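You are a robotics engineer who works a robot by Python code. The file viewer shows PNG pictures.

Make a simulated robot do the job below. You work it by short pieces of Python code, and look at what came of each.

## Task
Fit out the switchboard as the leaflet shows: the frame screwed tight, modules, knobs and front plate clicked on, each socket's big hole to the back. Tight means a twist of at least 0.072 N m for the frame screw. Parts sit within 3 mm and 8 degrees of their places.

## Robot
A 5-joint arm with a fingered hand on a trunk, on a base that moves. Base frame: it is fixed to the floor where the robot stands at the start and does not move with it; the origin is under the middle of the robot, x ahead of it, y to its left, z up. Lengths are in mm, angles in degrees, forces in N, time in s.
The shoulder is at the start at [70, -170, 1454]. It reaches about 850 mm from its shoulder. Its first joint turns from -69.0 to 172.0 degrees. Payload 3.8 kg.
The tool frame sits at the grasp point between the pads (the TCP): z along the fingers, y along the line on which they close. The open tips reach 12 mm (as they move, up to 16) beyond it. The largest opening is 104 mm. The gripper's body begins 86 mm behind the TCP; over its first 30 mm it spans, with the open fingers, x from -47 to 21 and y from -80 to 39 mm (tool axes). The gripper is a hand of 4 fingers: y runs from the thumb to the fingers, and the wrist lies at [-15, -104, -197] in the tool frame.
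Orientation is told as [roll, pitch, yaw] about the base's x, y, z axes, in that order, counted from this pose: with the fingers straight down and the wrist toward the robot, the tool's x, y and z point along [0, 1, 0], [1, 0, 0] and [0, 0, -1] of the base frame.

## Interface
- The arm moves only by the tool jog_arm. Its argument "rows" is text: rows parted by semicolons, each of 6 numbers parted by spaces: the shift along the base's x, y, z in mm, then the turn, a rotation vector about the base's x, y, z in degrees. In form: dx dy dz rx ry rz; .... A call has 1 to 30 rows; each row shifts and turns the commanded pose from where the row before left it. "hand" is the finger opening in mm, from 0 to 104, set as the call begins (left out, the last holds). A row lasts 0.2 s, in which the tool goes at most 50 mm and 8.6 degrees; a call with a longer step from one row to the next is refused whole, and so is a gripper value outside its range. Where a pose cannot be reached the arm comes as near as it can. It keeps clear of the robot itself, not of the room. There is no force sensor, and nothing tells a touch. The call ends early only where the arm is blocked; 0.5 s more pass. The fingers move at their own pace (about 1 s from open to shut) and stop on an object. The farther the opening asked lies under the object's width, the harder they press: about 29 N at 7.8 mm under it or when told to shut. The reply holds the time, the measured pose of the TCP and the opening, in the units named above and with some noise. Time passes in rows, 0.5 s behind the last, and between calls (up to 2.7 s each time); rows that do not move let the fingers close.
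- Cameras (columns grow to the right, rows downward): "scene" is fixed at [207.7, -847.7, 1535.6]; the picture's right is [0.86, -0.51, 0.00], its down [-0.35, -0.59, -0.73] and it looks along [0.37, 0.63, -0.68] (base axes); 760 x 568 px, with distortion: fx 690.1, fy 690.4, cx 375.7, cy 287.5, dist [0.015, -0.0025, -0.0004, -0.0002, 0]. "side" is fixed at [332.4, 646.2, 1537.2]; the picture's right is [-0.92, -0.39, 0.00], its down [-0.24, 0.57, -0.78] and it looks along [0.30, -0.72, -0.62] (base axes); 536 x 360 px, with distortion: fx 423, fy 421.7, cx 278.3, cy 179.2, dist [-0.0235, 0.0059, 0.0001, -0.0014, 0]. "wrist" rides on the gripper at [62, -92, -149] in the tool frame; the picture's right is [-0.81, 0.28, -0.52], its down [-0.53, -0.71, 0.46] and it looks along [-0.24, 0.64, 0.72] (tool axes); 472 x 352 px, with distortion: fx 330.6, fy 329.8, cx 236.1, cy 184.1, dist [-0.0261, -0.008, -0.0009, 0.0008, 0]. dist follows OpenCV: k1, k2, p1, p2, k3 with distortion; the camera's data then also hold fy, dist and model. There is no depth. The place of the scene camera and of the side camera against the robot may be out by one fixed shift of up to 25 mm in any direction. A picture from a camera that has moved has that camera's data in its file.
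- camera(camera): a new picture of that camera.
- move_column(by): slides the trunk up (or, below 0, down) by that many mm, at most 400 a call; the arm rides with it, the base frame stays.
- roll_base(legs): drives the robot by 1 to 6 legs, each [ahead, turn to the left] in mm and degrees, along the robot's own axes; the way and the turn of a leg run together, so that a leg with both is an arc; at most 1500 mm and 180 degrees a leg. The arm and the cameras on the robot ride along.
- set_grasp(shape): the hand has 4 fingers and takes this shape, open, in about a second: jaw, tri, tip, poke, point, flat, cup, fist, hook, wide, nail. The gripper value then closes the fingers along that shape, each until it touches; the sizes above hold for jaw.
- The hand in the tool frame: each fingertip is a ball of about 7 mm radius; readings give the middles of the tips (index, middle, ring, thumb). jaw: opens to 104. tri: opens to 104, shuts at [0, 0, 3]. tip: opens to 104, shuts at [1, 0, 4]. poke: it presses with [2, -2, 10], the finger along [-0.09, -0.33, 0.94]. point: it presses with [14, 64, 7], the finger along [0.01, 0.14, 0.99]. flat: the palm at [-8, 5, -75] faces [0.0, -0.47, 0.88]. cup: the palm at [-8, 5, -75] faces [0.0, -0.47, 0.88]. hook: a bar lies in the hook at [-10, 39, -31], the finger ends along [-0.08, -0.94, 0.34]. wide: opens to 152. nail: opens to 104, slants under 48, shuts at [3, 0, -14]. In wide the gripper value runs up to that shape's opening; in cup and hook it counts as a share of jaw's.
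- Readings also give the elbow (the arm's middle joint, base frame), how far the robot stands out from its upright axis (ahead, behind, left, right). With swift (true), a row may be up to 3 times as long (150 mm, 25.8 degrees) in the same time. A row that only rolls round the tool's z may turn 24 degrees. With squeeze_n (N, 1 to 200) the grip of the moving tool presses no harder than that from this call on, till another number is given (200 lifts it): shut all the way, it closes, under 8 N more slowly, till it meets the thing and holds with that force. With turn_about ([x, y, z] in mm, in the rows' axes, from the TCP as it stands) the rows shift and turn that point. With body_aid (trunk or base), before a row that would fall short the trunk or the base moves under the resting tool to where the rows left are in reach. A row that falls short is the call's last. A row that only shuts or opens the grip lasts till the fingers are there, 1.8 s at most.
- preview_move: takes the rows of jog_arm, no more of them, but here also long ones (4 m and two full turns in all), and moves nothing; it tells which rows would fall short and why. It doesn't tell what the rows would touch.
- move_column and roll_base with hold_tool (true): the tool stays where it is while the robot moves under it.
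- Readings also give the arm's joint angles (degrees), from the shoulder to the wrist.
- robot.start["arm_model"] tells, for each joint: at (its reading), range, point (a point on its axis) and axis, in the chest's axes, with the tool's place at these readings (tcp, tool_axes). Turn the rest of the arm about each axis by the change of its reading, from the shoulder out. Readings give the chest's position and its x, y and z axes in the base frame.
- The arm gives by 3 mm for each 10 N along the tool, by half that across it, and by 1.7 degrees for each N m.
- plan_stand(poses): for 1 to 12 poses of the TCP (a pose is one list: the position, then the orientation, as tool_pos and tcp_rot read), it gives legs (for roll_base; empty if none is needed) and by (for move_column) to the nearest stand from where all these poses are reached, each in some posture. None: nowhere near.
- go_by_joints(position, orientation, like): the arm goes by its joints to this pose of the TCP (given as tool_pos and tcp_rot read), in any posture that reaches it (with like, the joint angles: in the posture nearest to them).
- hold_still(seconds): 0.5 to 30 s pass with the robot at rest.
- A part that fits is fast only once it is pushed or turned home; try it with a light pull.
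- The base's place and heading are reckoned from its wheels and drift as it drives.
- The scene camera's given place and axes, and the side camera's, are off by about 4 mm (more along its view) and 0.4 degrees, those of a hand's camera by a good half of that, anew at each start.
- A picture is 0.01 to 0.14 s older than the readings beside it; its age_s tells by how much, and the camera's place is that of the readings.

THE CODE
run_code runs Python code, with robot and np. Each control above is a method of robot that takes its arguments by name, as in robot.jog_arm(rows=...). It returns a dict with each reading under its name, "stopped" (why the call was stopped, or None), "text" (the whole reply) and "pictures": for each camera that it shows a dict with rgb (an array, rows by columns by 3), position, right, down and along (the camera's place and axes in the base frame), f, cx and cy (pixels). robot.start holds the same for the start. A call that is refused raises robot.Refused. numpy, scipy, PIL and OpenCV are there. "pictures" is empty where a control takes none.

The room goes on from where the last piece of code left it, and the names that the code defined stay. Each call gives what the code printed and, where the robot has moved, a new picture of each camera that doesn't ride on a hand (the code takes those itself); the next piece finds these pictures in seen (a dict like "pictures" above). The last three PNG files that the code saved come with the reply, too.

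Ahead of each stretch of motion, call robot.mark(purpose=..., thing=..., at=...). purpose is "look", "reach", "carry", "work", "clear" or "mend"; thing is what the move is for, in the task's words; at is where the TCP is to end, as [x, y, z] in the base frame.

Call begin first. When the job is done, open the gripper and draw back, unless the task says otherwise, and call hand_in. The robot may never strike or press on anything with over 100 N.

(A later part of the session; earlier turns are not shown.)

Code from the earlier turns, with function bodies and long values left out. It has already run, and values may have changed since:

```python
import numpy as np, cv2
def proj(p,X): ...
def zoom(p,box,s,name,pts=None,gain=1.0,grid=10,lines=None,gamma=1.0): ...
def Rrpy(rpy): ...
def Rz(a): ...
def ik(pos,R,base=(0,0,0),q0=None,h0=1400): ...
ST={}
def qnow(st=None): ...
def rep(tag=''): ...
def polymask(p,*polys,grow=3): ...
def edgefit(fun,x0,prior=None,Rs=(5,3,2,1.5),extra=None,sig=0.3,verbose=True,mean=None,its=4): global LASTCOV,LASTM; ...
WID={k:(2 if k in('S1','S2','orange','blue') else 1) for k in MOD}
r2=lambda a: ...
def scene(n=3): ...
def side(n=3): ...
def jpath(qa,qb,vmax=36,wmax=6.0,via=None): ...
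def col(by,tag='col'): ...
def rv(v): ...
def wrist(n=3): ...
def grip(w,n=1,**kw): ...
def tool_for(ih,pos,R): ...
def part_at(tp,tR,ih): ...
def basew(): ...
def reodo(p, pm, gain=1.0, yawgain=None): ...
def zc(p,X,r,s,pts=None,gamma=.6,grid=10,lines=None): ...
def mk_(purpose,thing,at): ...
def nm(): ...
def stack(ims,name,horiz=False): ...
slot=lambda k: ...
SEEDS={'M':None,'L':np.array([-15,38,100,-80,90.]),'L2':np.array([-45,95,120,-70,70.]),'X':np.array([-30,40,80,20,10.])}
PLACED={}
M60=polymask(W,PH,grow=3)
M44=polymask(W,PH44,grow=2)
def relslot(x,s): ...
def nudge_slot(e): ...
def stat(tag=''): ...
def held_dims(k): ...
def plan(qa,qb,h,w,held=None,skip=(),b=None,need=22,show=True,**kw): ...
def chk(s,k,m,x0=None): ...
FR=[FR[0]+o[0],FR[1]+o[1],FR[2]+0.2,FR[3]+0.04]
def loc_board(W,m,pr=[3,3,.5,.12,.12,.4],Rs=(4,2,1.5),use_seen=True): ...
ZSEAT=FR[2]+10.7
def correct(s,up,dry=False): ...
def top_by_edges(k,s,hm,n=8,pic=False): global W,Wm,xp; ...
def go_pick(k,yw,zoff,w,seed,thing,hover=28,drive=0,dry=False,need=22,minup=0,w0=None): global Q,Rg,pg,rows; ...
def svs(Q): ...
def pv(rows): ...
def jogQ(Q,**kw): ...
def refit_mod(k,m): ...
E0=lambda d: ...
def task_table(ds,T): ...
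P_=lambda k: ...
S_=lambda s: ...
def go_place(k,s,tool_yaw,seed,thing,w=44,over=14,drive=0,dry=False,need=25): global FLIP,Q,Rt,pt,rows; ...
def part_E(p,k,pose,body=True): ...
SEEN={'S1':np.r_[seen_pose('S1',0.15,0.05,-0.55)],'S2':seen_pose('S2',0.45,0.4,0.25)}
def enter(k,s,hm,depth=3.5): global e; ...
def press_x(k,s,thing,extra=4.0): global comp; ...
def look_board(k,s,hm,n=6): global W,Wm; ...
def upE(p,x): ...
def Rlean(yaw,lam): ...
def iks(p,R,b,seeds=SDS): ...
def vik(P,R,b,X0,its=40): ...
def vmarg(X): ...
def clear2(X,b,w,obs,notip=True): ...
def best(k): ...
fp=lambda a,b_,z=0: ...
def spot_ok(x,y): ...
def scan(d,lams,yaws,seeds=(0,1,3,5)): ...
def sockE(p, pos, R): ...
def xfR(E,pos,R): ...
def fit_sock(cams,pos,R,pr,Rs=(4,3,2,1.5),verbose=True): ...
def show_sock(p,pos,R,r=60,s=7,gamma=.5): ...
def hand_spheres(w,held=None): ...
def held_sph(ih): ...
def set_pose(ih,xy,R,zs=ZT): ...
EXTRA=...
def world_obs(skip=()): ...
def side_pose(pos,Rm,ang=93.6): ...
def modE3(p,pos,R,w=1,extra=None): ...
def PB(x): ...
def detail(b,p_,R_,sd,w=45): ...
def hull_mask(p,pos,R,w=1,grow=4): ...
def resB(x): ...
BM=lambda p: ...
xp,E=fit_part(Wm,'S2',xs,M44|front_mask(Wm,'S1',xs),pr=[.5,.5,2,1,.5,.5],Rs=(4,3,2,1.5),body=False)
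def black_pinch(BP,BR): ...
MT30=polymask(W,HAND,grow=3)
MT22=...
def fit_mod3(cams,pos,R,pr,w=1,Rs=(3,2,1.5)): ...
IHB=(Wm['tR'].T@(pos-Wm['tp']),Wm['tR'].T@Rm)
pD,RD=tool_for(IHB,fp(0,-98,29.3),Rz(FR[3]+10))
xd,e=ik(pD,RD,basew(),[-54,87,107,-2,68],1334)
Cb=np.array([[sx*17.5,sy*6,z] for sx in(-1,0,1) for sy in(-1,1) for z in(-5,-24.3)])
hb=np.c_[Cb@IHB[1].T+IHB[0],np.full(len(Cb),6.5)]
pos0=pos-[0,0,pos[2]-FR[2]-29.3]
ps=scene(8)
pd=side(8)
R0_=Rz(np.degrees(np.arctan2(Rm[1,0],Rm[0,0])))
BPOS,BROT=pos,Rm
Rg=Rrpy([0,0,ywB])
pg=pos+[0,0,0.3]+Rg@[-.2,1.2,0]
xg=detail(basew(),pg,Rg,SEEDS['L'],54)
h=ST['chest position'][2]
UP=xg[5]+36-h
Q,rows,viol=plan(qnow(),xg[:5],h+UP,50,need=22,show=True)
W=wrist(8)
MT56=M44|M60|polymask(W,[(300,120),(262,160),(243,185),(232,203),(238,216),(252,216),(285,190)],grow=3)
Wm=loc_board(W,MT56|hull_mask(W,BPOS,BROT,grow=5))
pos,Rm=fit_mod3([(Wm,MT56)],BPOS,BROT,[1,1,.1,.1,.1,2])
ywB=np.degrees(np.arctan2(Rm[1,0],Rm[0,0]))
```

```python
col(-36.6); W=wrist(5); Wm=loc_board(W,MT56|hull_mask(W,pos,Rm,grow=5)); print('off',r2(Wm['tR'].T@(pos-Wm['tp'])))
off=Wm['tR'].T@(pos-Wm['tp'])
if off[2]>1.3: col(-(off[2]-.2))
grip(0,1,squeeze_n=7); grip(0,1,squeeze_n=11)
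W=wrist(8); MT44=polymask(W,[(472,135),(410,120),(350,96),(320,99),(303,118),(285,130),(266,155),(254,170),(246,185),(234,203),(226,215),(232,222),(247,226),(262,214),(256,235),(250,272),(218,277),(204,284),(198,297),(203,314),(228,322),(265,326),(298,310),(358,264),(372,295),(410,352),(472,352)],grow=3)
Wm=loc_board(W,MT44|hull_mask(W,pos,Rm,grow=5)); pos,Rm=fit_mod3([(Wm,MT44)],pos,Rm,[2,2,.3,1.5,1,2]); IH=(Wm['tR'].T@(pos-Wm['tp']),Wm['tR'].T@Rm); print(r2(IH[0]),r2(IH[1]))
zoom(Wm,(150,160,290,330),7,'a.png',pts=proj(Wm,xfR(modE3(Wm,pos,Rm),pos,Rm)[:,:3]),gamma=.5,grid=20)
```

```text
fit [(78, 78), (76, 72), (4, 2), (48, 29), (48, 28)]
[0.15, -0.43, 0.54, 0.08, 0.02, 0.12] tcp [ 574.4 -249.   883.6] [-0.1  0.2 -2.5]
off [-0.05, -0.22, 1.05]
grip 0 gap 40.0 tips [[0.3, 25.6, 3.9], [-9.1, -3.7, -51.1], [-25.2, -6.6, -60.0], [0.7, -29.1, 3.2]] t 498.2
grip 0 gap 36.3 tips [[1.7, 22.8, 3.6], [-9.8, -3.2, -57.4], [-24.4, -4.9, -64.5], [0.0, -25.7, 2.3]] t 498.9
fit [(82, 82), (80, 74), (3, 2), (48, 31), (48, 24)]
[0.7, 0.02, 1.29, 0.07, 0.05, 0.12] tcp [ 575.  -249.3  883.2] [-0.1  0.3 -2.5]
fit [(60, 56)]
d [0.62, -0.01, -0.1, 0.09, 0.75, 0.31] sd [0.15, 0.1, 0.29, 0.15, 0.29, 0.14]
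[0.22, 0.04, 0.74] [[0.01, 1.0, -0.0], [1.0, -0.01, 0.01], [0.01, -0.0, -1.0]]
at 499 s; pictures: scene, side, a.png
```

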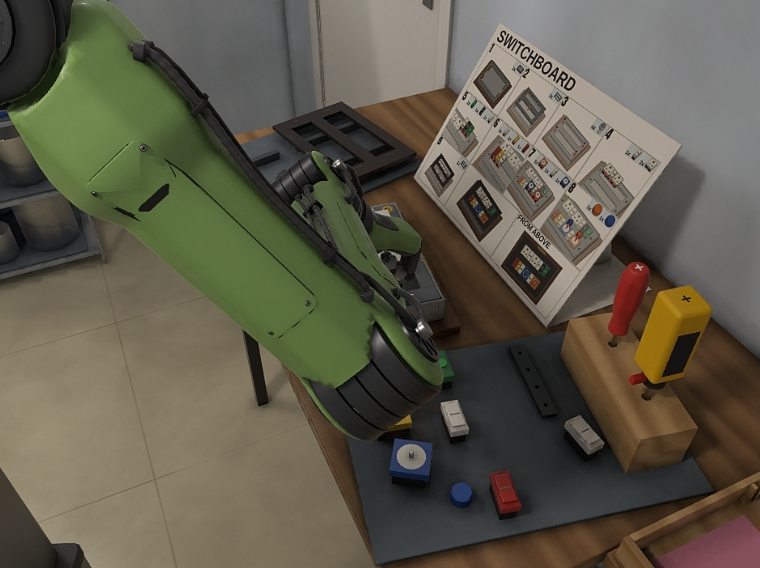

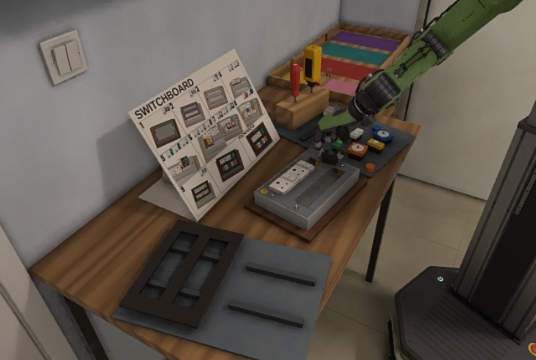

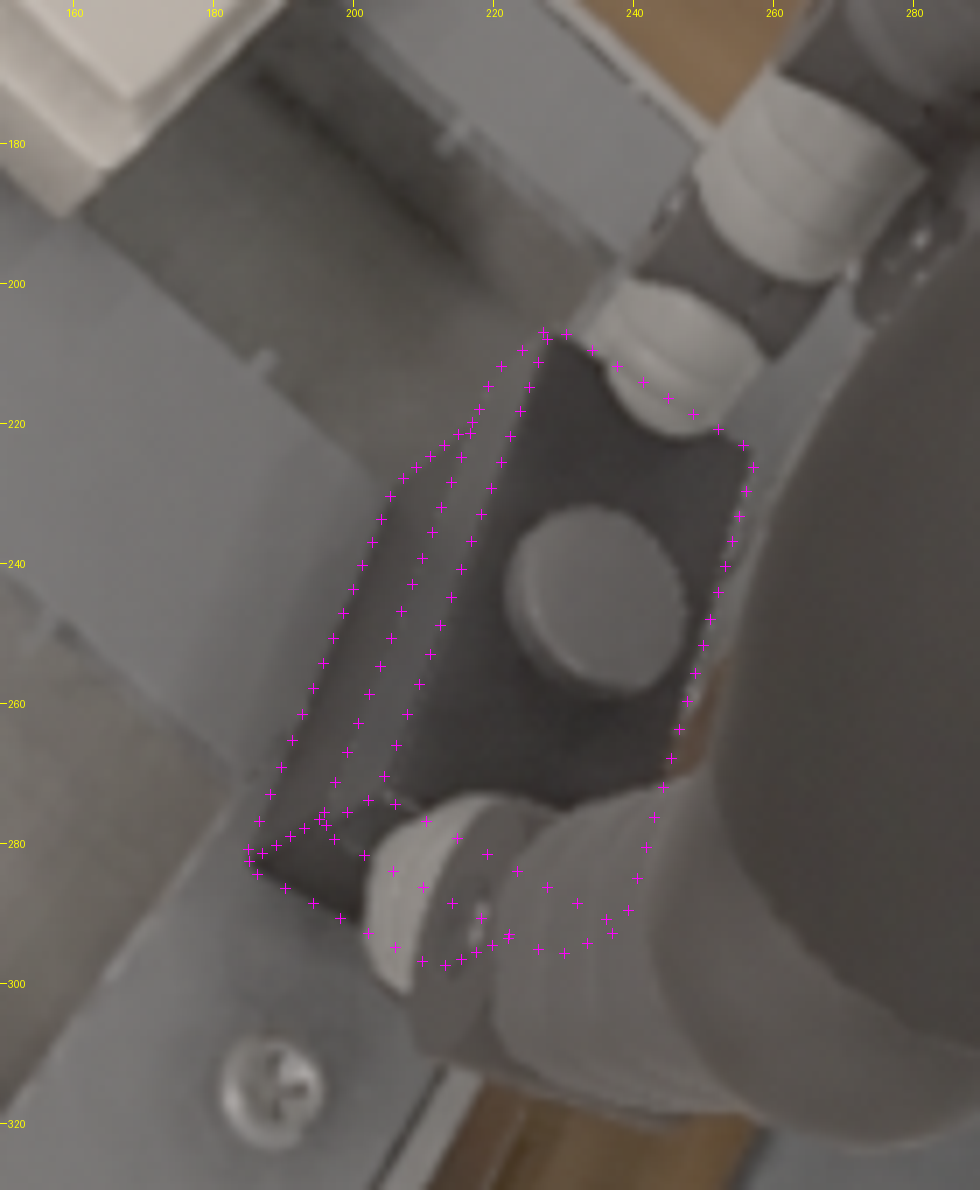

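```python
grip(0,1,squeeze_n=6)
EXTRA[:]=[e for e in EXTRA if e[0]!='blackup']; reodo(W,Wm,.6,.2)
pt,Rt=tool_for(IH,np.r_[fp(36,-56.25-.6)[:2],ZSEAT],Rz(FR[3])); xq,e=ik(pt,Rt,basew(),qnow(),1330); print(xq,e)
h=ST['chest position'][2]; UP=max(14,xq[5]+18.6+18-h); print(UP)
Q,rows,viol=plan(qnow(),xq[:5],h+UP,40,held=held_dims('black'),need=12,show=True)
```

```text
grip 0 gap 34.9 tips [[0.3, 22.0, 4.2], [-9.2, -1.7, -59.3], [-24.9, -3.7, -64.3], [-0.1, -25.9, 2.9]] t 499.6
[  -5.9   37.4  109.6  -96.9   82.7 1307.6] 0.0001395236825020407
14
plan cost 0.2 viol 0.0 rows 3 maxstep 22 mm 4.2 deg 4.8 joint
   0 [ 576. -250.  897.] tilt 0 [-20.  39. 116. -84.  82.] 13 held box
   1 [ 591. -239.  908.] tilt 0 [-16.  39. 114. -89.  82.] 24 held box
   2 [ 606. -228.  920.] tilt 1 [-11.  38. 112. -93.  82.] 28 held W4
   3 [ 620. -218.  932.] tilt 1 [ -6.  37. 110. -97.  83.] 34 held W4
at 500 s; pictures: scene, side
```

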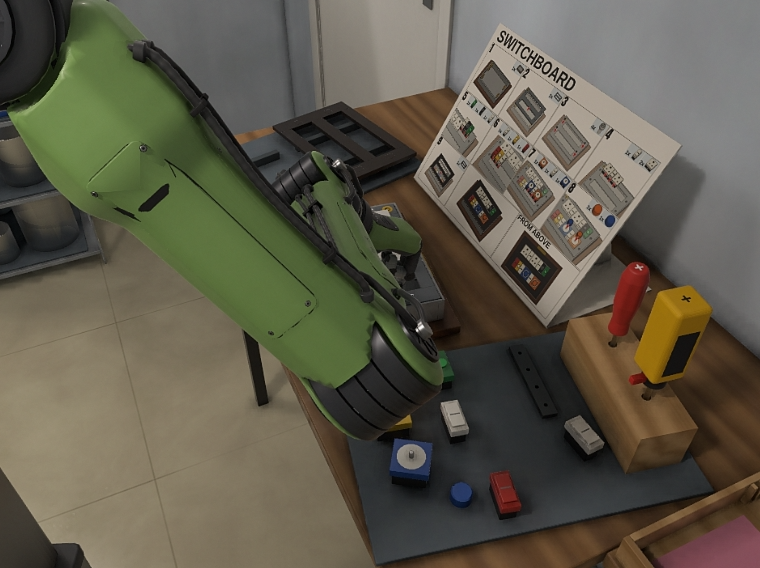

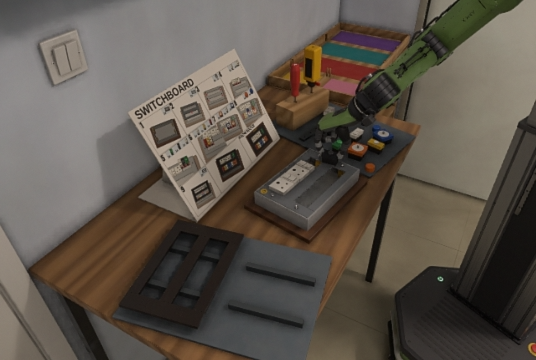

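```python
W0_=Wm; W=wrist(10); Wm=loc_board(W,MT44|hull_mask(W,pos,Rm,grow=5)); pos,Rm=fit_mod3([(Wm,MT44)],pos,Rm,[2,2,.3,1.5,1,2]); print(r2(Wm['tR'].T@(pos-Wm['tp'])),r2(Rm[:,2]))
pd=side(12); tips=np.array(ST['fingertips'])[[0,3]]@Wm['tR'].T+Wm['tp']
stack([zoom(Wm,(180,170,280,320),6,None,pts=proj(Wm,tips),gamma=.5,grid=20),zc(pd,pos,22,20,gamma=.5,pts=np.vstack([tips,np.array([[sx*22.5,10.93,z] for sx in(-1,1) for z in(0,-10.2)])@Rm.T+pos]))],'a.png',True)
```

```text
fit [(82, 82), (81, 75), (3, 2), (48, 33), (48, 26)]
[0.3, -0.05, 1.31, 0.09, 0.03, 0.11] tcp [ 575.  -249.3  883.3] [-0.1  0.3 -2.5]
fit [(63, 60)]
d [-0.2, -0.22, -0.06, 0.02, -0.06, -0.15] sd [0.15, 0.1, 0.29, 0.14, 0.28, 0.13]
[-0.01, -0.2, 0.92] [0.01, -0.0, 1.0]
at 500 s; pictures: a.png
```

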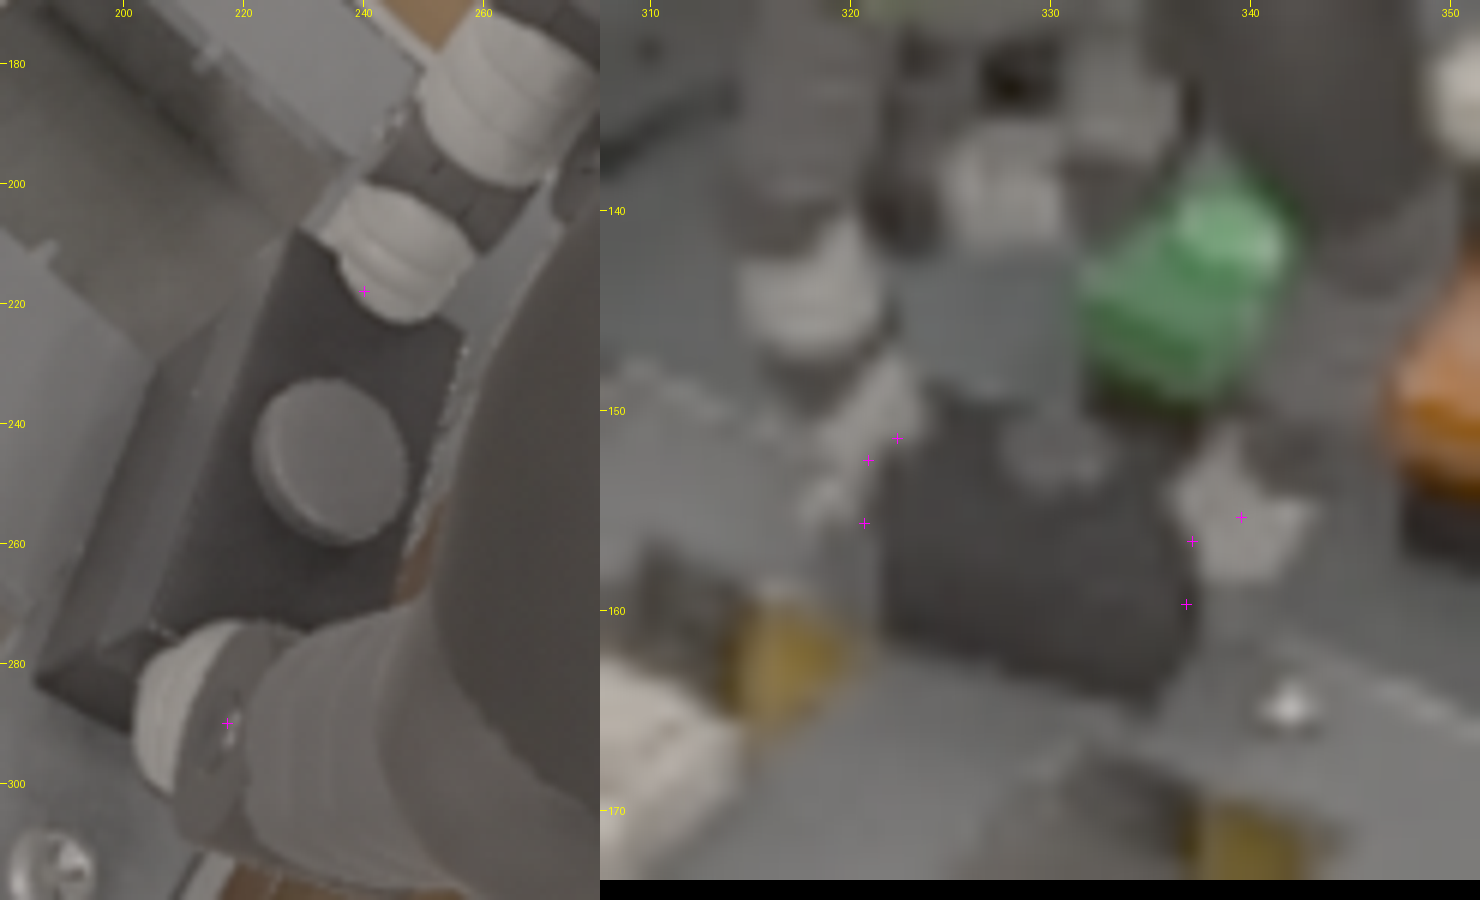

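```python
grip(51,1); col(-2.3); grip(0,1,squeeze_n=5)
W=wrist(10); Wm=loc_board(W,MT44|hull_mask(W,pos,Rm,grow=5)); pos,Rm=fit_mod3([(Wm,MT44)],pos,Rm,[2,2,.3,1.5,1,2]); IH=(Wm['tR'].T@(pos-Wm['tp']),Wm['tR'].T@Rm); print(r2(IH[0]),r2(Rm[:,2]))
tips=np.array(ST['fingertips'])[[0,3]]@Wm['tR'].T+Wm['tp']
stack([zoom(Wm,(180,170,280,320),6,None,pts=proj(Wm,tips),gamma=.5,grid=20)],'a.png',True)
```

```text
grip 51 gap 50.9 tips [[0.1, 31.9, 3.9], [-8.4, -4.1, -48.6], [-25.7, -6.1, -57.1], [1.0, -34.1, 3.5]] t 500.9
grip 0 gap 41.7 tips [[0.1, 27.3, 4.0], [-8.6, -3.9, -48.6], [-24.9, -6.8, -56.9], [0.3, -29.2, 3.1]] t 502.5
fit [(81, 80), (80, 74), (2, 2), (48, 30), (48, 30)]
[0.04, 0.32, 0.23, 0.06, 0.11, 0.1] tcp [ 575.2 -249.4  881.1] [-0.1  0.2 -2.6]
fit [(58, 54)]
d [0.59, 0.22, -0.05, 0.15, -0.23, -0.26] sd [0.15, 0.1, 0.29, 0.15, 0.25, 0.14]
[0.32, 0.09, -1.25] [0.01, -0.01, 1.0]
at 503 s; pictures: scene, side, a.png
```

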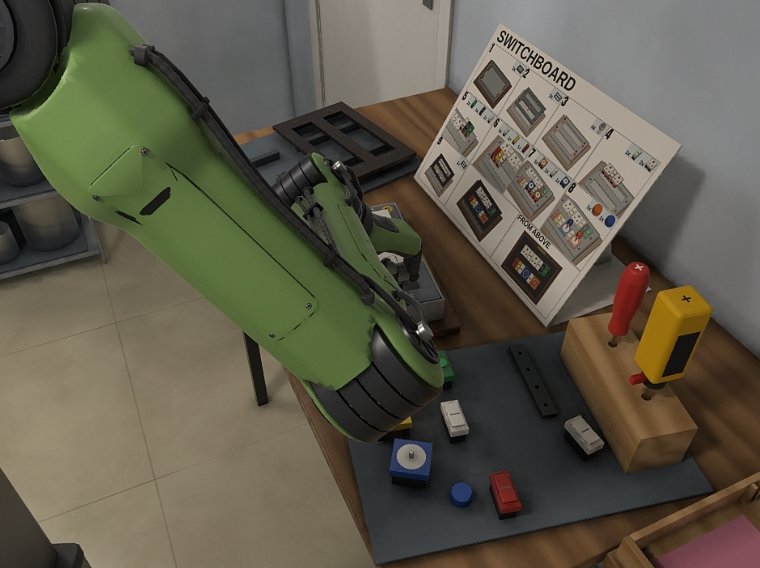

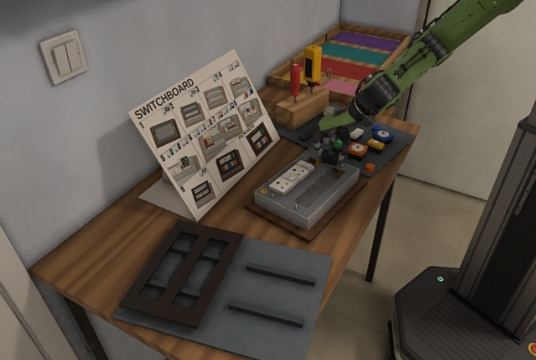

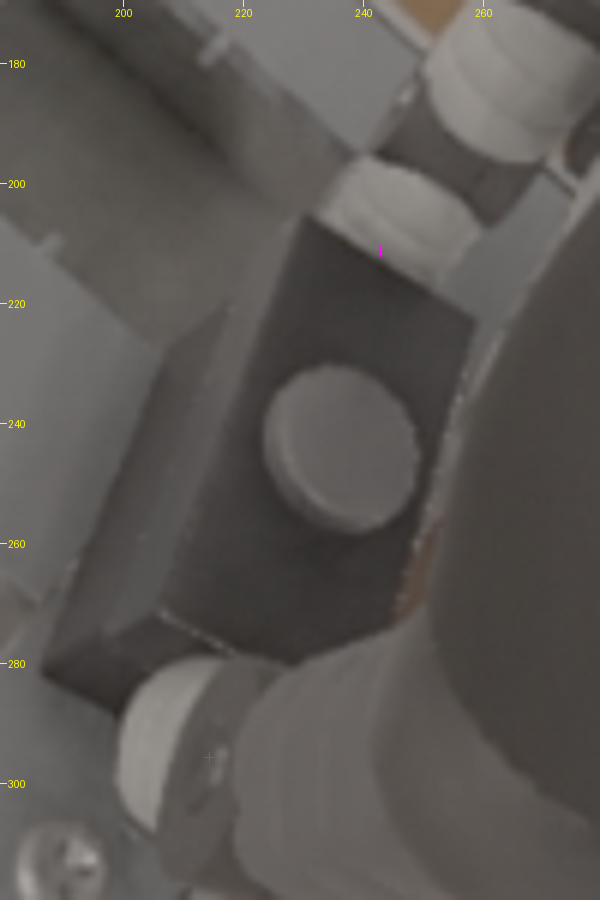

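```python
pt,Rt=tool_for(IH,np.r_[fp(36,-56.25-.6)[:2],ZSEAT],Rz(FR[3])); xq,e=ik(pt,Rt,basew(),qnow(),1330)
Q,rows=jpath(qnow(),xq[:5],vmax=18); print(len(rows),r2(rows.sum(0)))
robot.mark(**mk_('mend','black module (back into its slot)',pt))
col(14); jogQ(Q); W_=wrist(2); d=pt[2]+18.6+13-W_['tp'][2]; col(d); stat()
def look3(k,s,hm,n=8,pr=[1,1,.4,1,1,1],body=True,upd_ih=True,Rs=(3,2,1.5),pic=False):
    global W,Wm,IH,xp,pos,Rm
    W=wrist(n); pos,Rm=W['tp']+W['tR']@IH[0],W['tR']@IH[1]; Wm=loc_board(W,hm|hull_mask(W,pos,Rm,WID[k],grow=4)); pos,Rm=Wm['tp']+Wm['tR']@IH[0],Wm['tR']@IH[1]
    x0=part_at(Wm['tp'],Wm['tR'],IH); E=modE3(Wm,pos,Rm,WID[k]); 
    # drop edge points hidden below the frame's top or behind seated neighbours
    Ew=xfR(E,pos,Rm); keep=Ew[:,2]>FR[2]+.5; cam=np.array(Wm['position'])
    for s2,k2 in PLACED.items():
        c=slot(s2); Rf=Rz(FR[3]); lo=np.array([-22.8,-11.25*WID[k2],0]); hi=np.array([22.8,11.25*WID[k2],11.5+(0 if k2[0]=='S' else 3)]); P=(Ew[:,:3]-np.r_[c[:2],FR[2]])@Rf; d=(cam-Ew[:,:3])@Rf
        t0=(lo-P)/d; t1=(hi-P)/d; tn=np.minimum(t0,t1).max(1); tf=np.maximum(t0,t1).min(1); keep&=~((tn<tf)&(tf>0))
    E=E[keep]; c0=np.array([0,0,-4.]); p0,R0=pos,Rm
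    def P(d): Rn=rv(d[3:])@R0; return p0+R0@c0+d[:3]-Rn@c0,Rn
    d=edgefit(lambda d:[(Wm,xfR(E,*P(d)),0,hm)],np.zeros(6),pr,Rs=Rs); pos,Rm=P(d); print('d',r2(d),'sd',r2(np.sqrt(np.diag(LASTCOV))))
    ih=(Wm['tR'].T@(pos-Wm['tp']),Wm['tR'].T@Rm); xp=part_at(Wm['tp'],Wm['tR'],ih)
    if upd_ih: IH=ih
    if pic: zoom(Wm,(130,160,290,330),6,nm(),pts=proj(Wm,xfR(E,pos,Rm)[:,:3]),gamma=.5,grid=20)
    return relslot(xp,s)
e=look3('black','black',MT44,pr=[1,1,.4,2,1,1],pic=True)
x4=chk('Wb','W4',MT44|hull_mask(Wm,pos,Rm),np.r_[slot('Wb')[:2],ZSEAT,FR[3]])
```

```text
5 [43.42, 31.81, 30.6, -0.15, -0.34, -12.04]
 t 506.0 z 896.1 rot [-0.3, -0.3, -14.2] gap 40.6 tips [0.4, 26.1, 4.1] [-9.7, -2.1, -57.4] [0.3, -29.2, 3.1] trunk 148.0
fit [(24, 16), (58, 58), (5, 1), (38, 23), (48, 40)]
[0.97, 0.42, -0.87, -0.07, 0.25, 0.03] tcp [ 619.3 -216.3  894.8] [ -0.4   0.  -14.4]
fit [(55, 48)]
d [0.04, -0.13, -0.13, 0.36, -0.33, 0.36] sd [0.16, 0.17, 0.38, 0.22, 0.28, 0.15]
bottom in slot axes [-1.26, 1.28, 13.28] top [-1.22, 1.08, 42.58] yaw 0.68 lean toward a,b [0.08, -0.39]
fit [(67, 66)]
part [626.5, -197.04, 863.77, -14.45, 1.66, -0.12] d [0.34, -1.32, -0.23, 0.28, 1.66, -0.12] sd [0.19, 0.13, 0.44, 0.16, 0.35, 0.33]
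bottom in slot axes [0.73, -0.34, -18.82] top [0.67, -1.19, 10.47] yaw 0.28 lean toward a,b [-0.12, -1.66]
at 506 s; pictures: scene, side, v152.png
```

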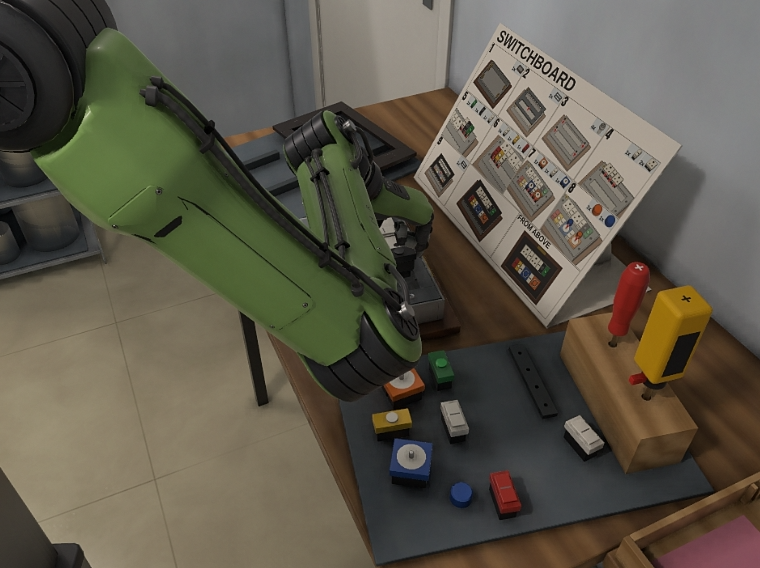

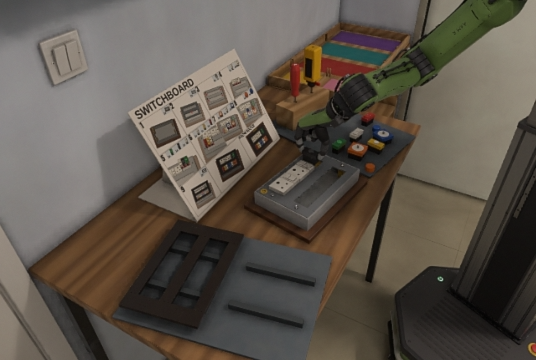

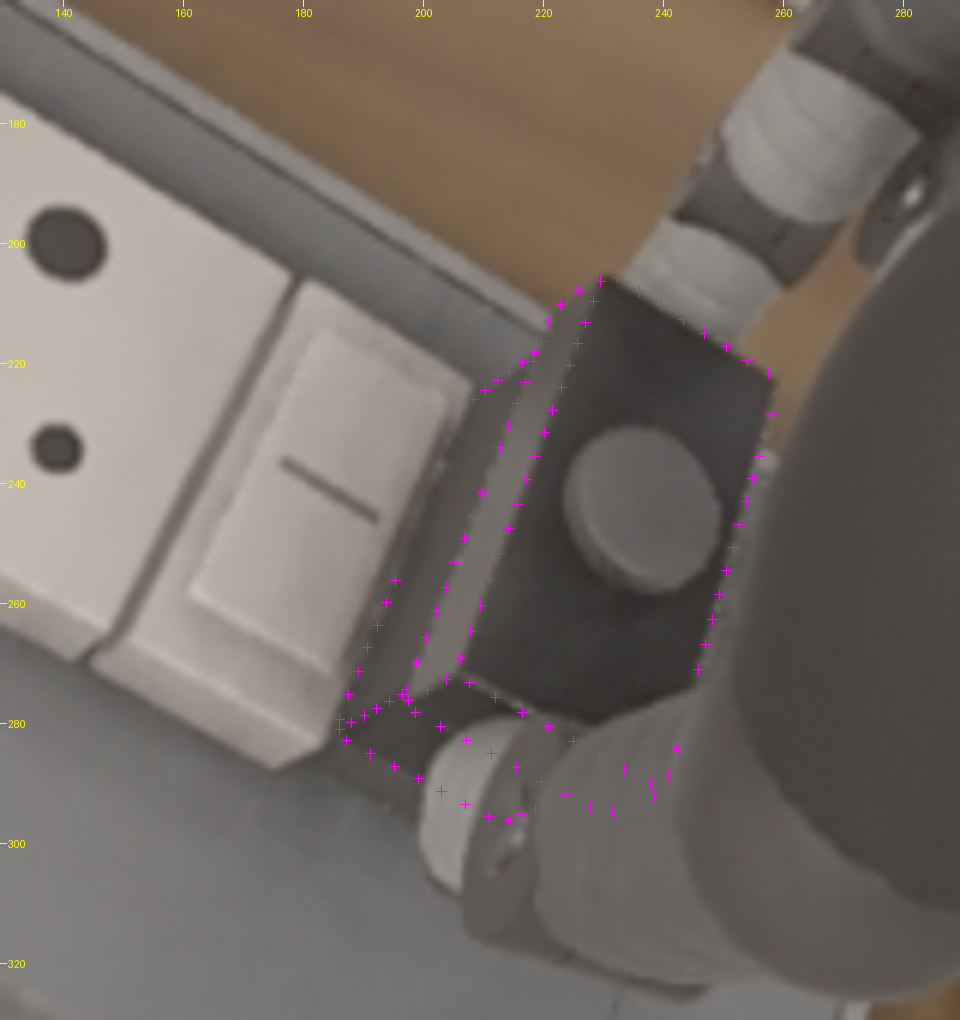

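```python
dz=nudge_slot(e+[0,.4,0]); e=look3('black','black',MT44,pr=[.6,.6,.4,1,.7,.7])
if abs(e[0])<1 and -1.2<e[1]<.3:
    col(-(e[2]-2.5)); e=look3('black','black',MT44,pr=[.6,.6,.4,1,.7,.7],pic=True)
```

```text
nudge [0.79, -1.94, 0.0] [[0.76, -1.82, -0.17, -0.24, -0.08, -0.06]] dz -0.18
fit [(22, 17), (58, 58), (4, 0), (38, 23), (48, 34)]
[0.5, -0.52, -0.5, 0.01, 0.2, 0.09] tcp [ 620.  -218.2  894.1] [ -0.4  -0.2 -14.4]
fit [(61, 55)]
d [0.11, -0.09, -0.12, -0.36, 0.19, 0.21] sd [0.15, 0.16, 0.36, 0.17, 0.28, 0.14]
bottom in slot axes [0.0, -0.61, 12.48] top [-0.0, -0.61, 41.78] yaw 0.93 lean toward a,b [-0.01, 0.0]
fit [(24, 21), (58, 58), (4, 0), (38, 20), (48, 36)]
[1.19, 0.21, -0.59, -0.06, 0.27, 0.05] tcp [ 619.5 -218.2  883.9] [ -0.5   0.  -14.4]
fit [(42, 37)]
d [-0.34, 0.05, -0.09, 0.25, 0.9, -0.35] sd [0.16, 0.16, 0.37, 0.35, 0.32, 0.17]
bottom in slot axes [-1.22, -0.84, 2.25] top [-0.67, -0.83, 31.54] yaw 0.54 lean toward a,b [1.09, 0.03]
at 507 s; pictures: scene, side, v153.png
```

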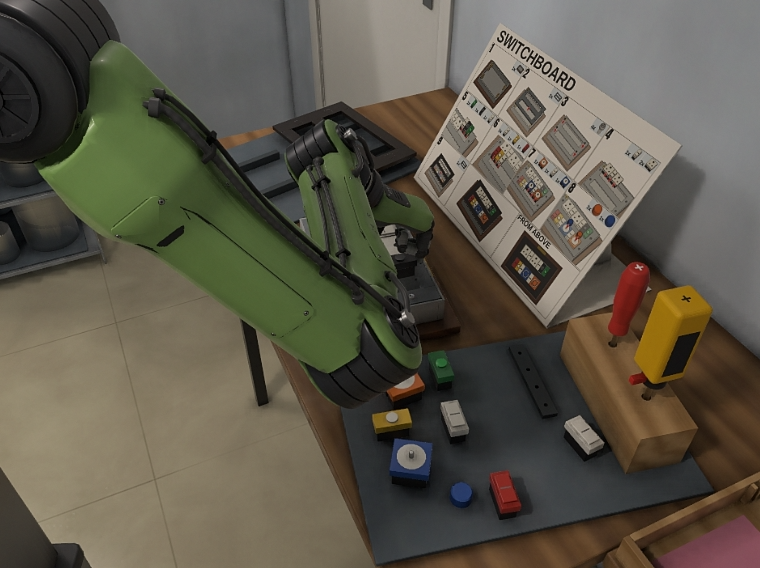

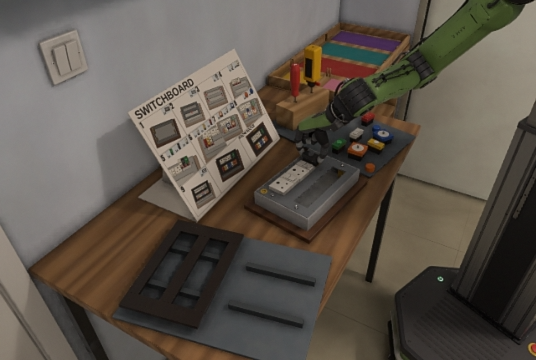

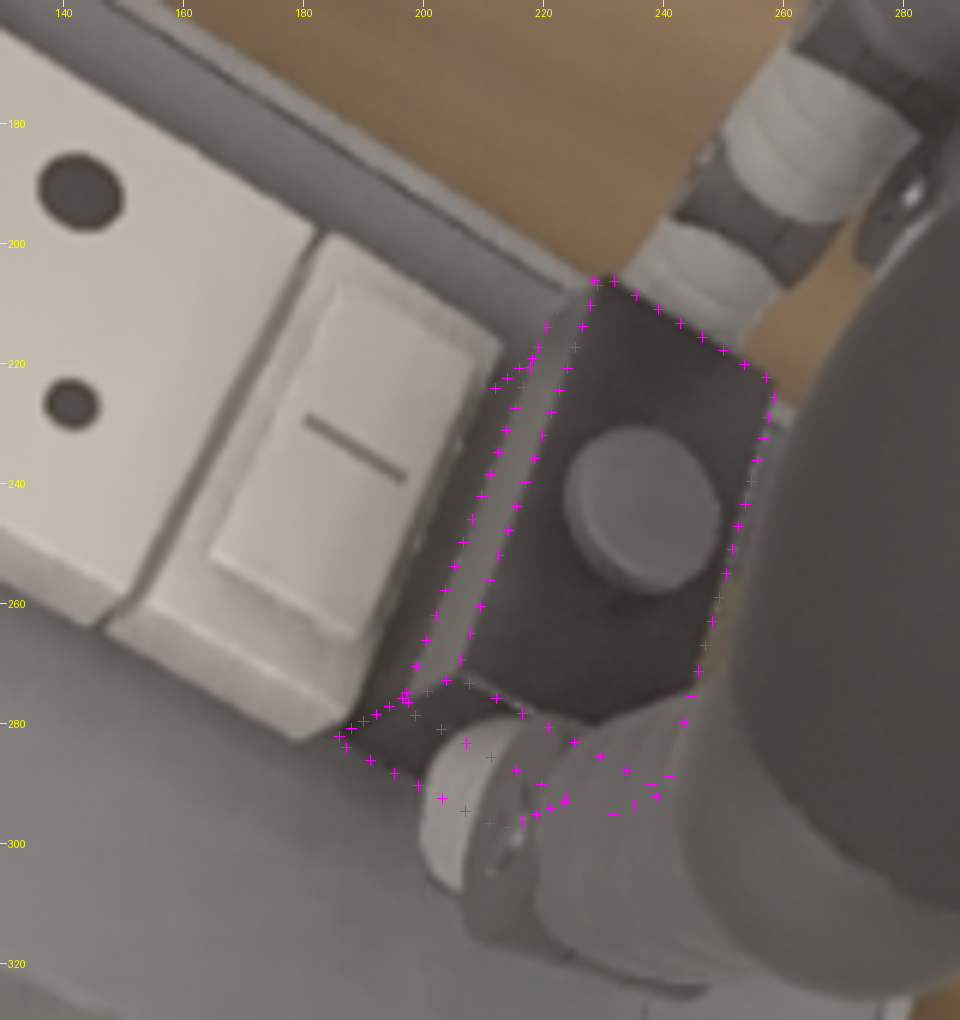

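```python
nudge_slot(np.array([-.8,-.4,0])); e=look3('black','black',MT44,pr=[.3,.3,.3,.4,.3,.3],upd_ih=False)
if abs(e[0])<.9 and -.8<e[1]<.3:
    z1=Wm['tp'][2]; dd=e[2]+4.5; col(-dd); stat(); e=look3('black','black',MT44,pr=[.7,.7,.8,1.5,1,1],upd_ih=False,pic=True); print('compression',dd-(z1-Wm['tp'][2]))
```

```text
nudge [0.88, 0.18, 0.0] [[0.84, 0.18, 0.22, 0.02, -0.07, -0.01]] dz 0.22
fit [(22, 15), (58, 58), (4, 1), (38, 19), (48, 35)]
[0.98, 0.29, -0.64, -0.04, 0.23, -0.09] tcp [ 620.8 -218.2  884.9] [ -0.6  -0.1 -14.5]
fit [(42, 36)]
d [0.06, -0.01, 0.0, -0.02, 0.02, -0.01] sd [0.15, 0.12, 0.26, 0.28, 0.27, 0.16]
bottom in slot axes [0.1, -0.5, 3.17] top [0.6, -0.43, 32.47] yaw 0.47 lean toward a,b [0.98, 0.14]
 t 508.5 z 877.6 rot [-0.5, -0.4, -14.1] gap 40.7 tips [-0.2, 27.2, 3.8] [-9.7, -2.1, -57.4] [0.3, -29.2, 3.1] trunk 166.0
fit [(23, 21), (59, 59), (4, 1), (38, 21), (48, 34)]
[0.43, -0.23, -0.5, -0.06, 0.26, -0.13] tcp [ 620.9 -218.1  876.8] [ -0.6  -0.1 -14.5]
fit [(39, 37)]
d [0.2, -0.04, 0.01, -0.4, 0.2, -0.45] sd [0.28, 0.28, 0.62, 0.41, 0.46, 0.2]
bottom in slot axes [0.31, -0.59, -4.9] top [0.86, -0.29, 24.39] yaw -0.03 lean toward a,b [1.07, 0.58]
compression -0.4125676949726085
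at 509 s; pictures: scene, side, v154.png
```

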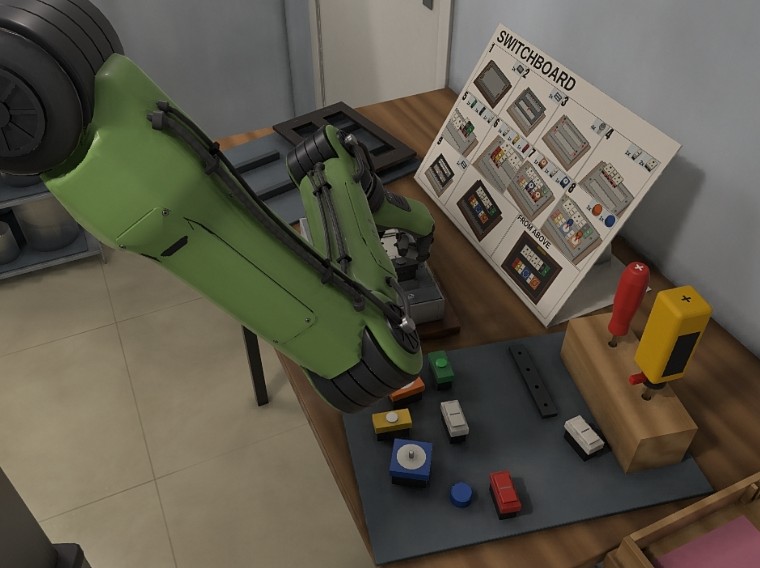

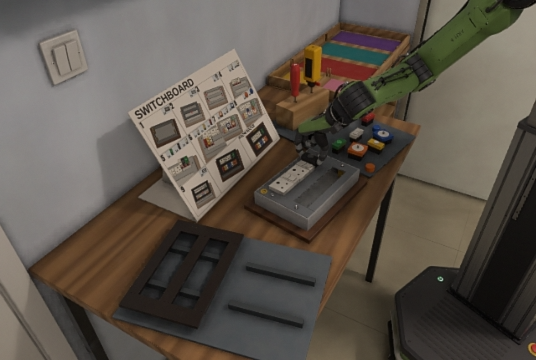

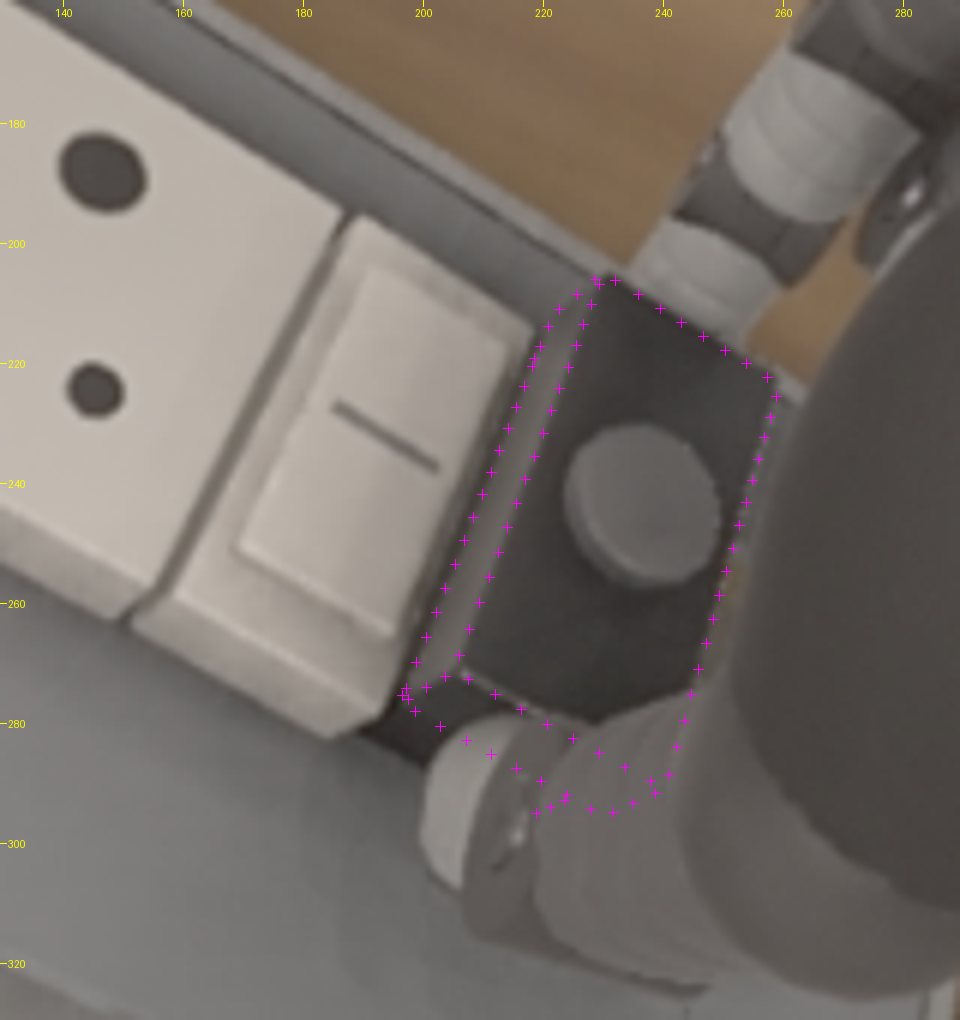

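```python
z1=Wm['tp'][2]; col(-8); stat(); e=look3('black','black',MT44,pr=[.7,.7,1.5,2,1,1],upd_ih=False,pic=True); print('compression',8-(z1-Wm['tp'][2]),'tcp',Wm['tp'][2]-FR[2])
x4=chk('Wb','W4',MT44|hull_mask(Wm,pos,Rm),x4)
```

```text
t 509.2 z 870.6 rot [-0.5, -0.5, -14.1] gap 40.9 tips [-0.2, 27.2, 3.8] [-9.7, -2.1, -57.4] [-0.3, -28.0, 2.2] trunk 174.0
fit [(24, 18), (60, 60), (3, 0), (38, 32), (48, 10)]
[-0.22, 0.02, 1.18, 0.1, -0.02, 0.01] tcp [ 619.9 -217.3  871.4] [ -0.3  -0.4 -14.4]
fit [(19, 19)]
d [0.31, -0.2, 0.98, 1.31, -0.21, -0.62] sd [0.36, 0.44, 0.97, 1.18, 0.69, 0.35]
bottom in slot axes [-0.58, 0.73, -9.27] top [-0.18, -0.02, 20.02] yaw -0.06 lean toward a,b [0.79, -1.48]
compression 2.6580206970959352 tcp 18.12718576371458
fit [(55, 54)]
part [625.9, -196.68, 864.22, -14.57, 0.77, -0.21] d [-0.6, 0.36, 0.46, -0.11, -0.89, -0.09] sd [0.22, 0.15, 0.46, 0.15, 0.32, 0.35]
bottom in slot axes [0.1, -0.6, -18.37] top [-0.0, -0.99, 10.92] yaw 0.17 lean toward a,b [-0.21, -0.77]
at 509 s; pictures: scene, side, v155.png
```

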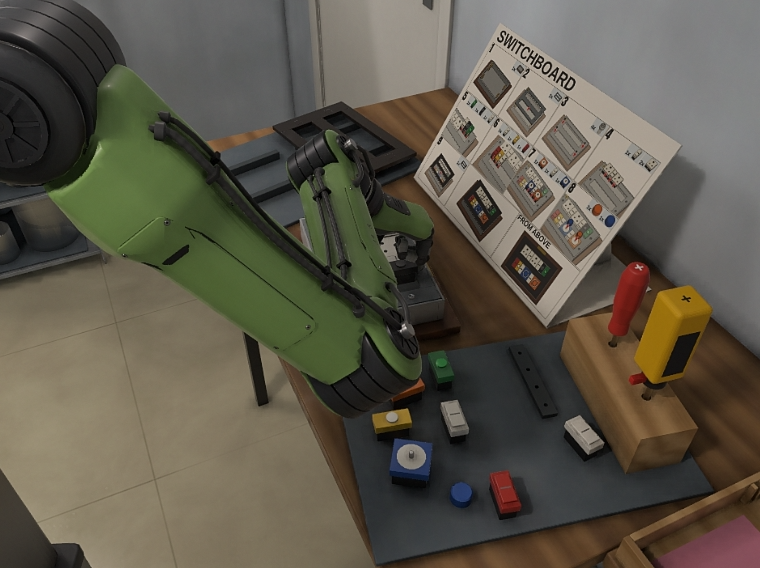

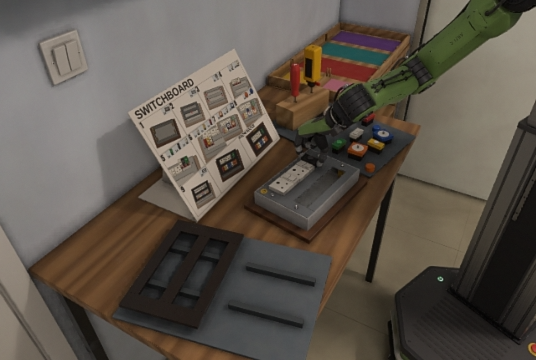

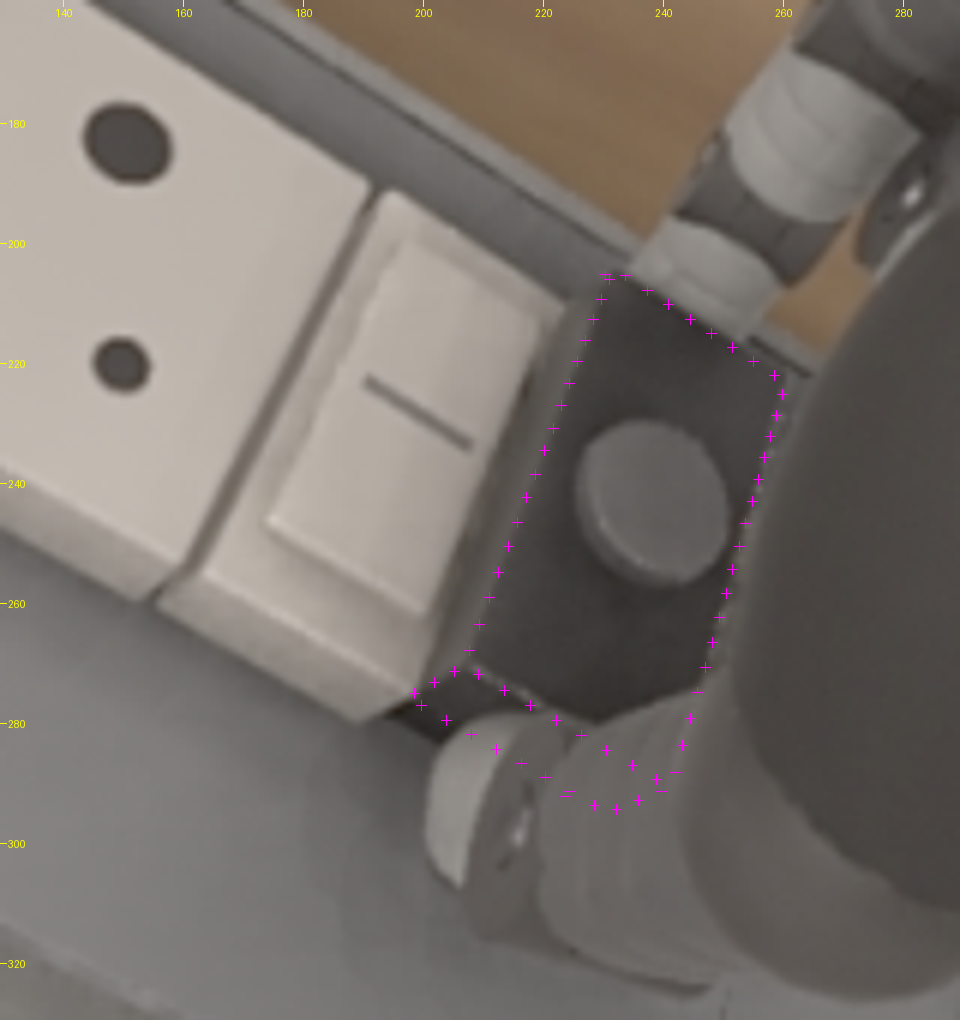

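```python
nudge_slot(np.array([0,1.4,0])); stat(); e=look3('black','black',MT44,pr=[.7,.7,1.5,2,1,1],upd_ih=False,pic=True); print('tcp',Wm['tp'][2]-FR[2])
x4=chk('Wb','W4',MT44|hull_mask(Wm,pos,Rm),x4)
```

```text
nudge [-0.36, -1.35, 0.0] [[-0.34, -1.27, -0.32, -0.16, 0.02, -0.03]] dz -0.32
 t 509.7 z 872.2 rot [-0.3, -0.5, -14.3] gap 40.9 tips [-0.2, 27.2, 3.8] [-9.7, -2.1, -57.4] [-0.3, -28.0, 2.2] trunk 174.0
fit [(22, 22), (60, 60), (2, 0), (38, 25), (48, 34)]
[1.06, 0.65, -1.4, -0.09, 0.26, 0.04] tcp [ 620.3 -219.3  869.6] [ -0.5  -0.2 -14.5]
fit [(19, 18)]
d [0.5, -0.29, 1.5, 2.13, -0.38, -0.86] sd [0.37, 0.43, 0.97, 0.94, 0.73, 0.37]
bottom in slot axes [0.4, -0.86, -10.54] top [0.92, -1.96, 18.73] yaw -0.41 lean toward a,b [1.01, -2.15]
tcp 16.32395046884392
fit [(58, 57)]
part [626.74, -197.14, 863.51, -14.46, 1.28, -0.05] d [0.84, -0.46, -0.72, 0.1, 0.5, 0.17] sd [0.22, 0.14, 0.44, 0.16, 0.32, 0.32]
bottom in slot axes [0.95, -0.57, -19.09] top [0.93, -1.22, 10.21] yaw 0.28 lean toward a,b [-0.04, -1.28]
at 510 s; pictures: scene, side, v156.png
```

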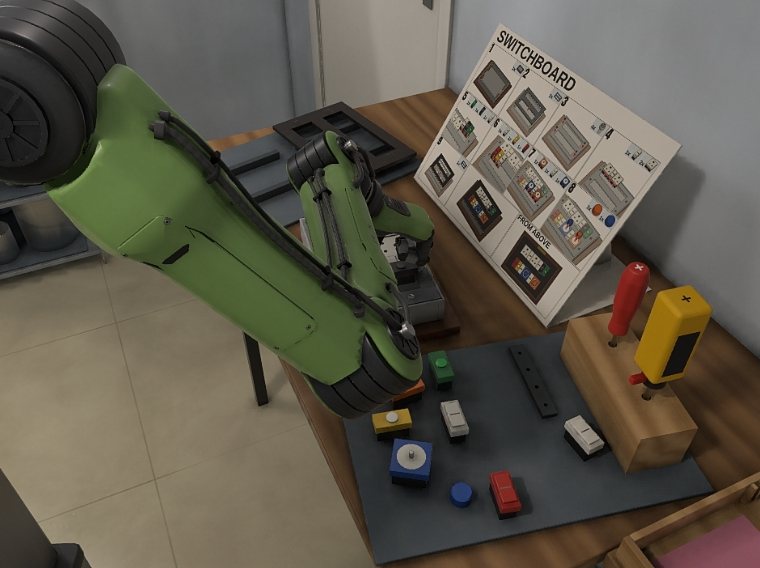

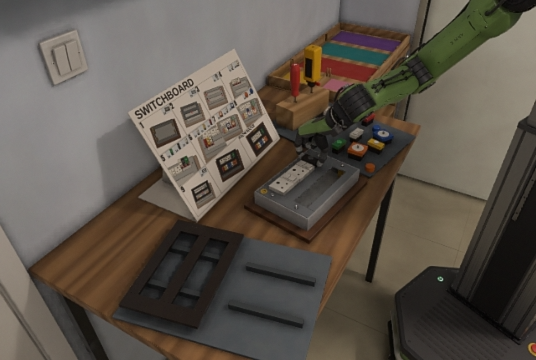

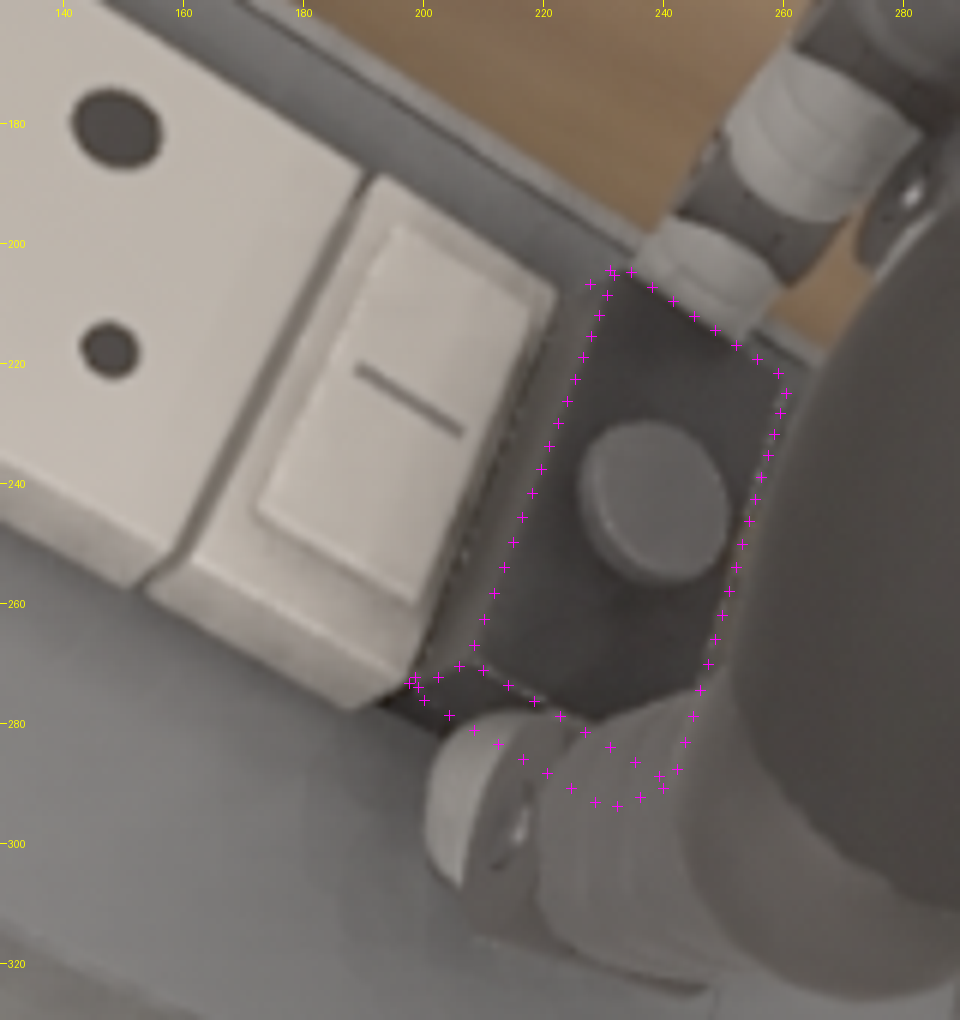

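```python
Wp=Wm; col(-3); stat(); SEEN['Wb']=np.r_[x4[:2],ZSEAT,FR[3]]; e=look3('black','black',MT44,pr=[.7,.7,1.5,2,1,1],upd_ih=False); print('tcp',Wm['tp'][2]-FR[2])
stack([zoom(p,(170,180,280,310),7,None,gamma=.45) for p in (Wp,Wm)],'a.png',True)
pd=side(10); stack([zoom(pd,(290,135,335,180),20,None,gamma=.45)],'b.png')
```

```text
t 510.3 z 867.9 rot [-0.4, -0.5, -14.2] gap 40.9 tips [-0.2, 27.2, 3.8] [-9.7, -2.1, -57.4] [0.1, -29.3, 2.0] trunk 177.0
fit [(23, 21), (61, 61), (3, 0), (38, 26), (48, 34), (5, 3)]
[0.28, 0.55, -0.45, -0.05, 0.25, 0.01] tcp [ 620.6 -219.   866.6] [ -0.5  -0.2 -14.5]
fit [(15, 9)]
d [0.49, -0.15, 1.21, 0.8, -0.7, -2.45] sd [0.41, 0.44, 0.99, 1.36, 0.84, 0.44]
bottom in slot axes [0.9, -0.92, -13.87] top [1.08, -1.38, 15.42] yaw -2.0 lean toward a,b [0.35, -0.9]
tcp 13.29843901509389
at 510 s; pictures: scene, side, a.png, b.png
```

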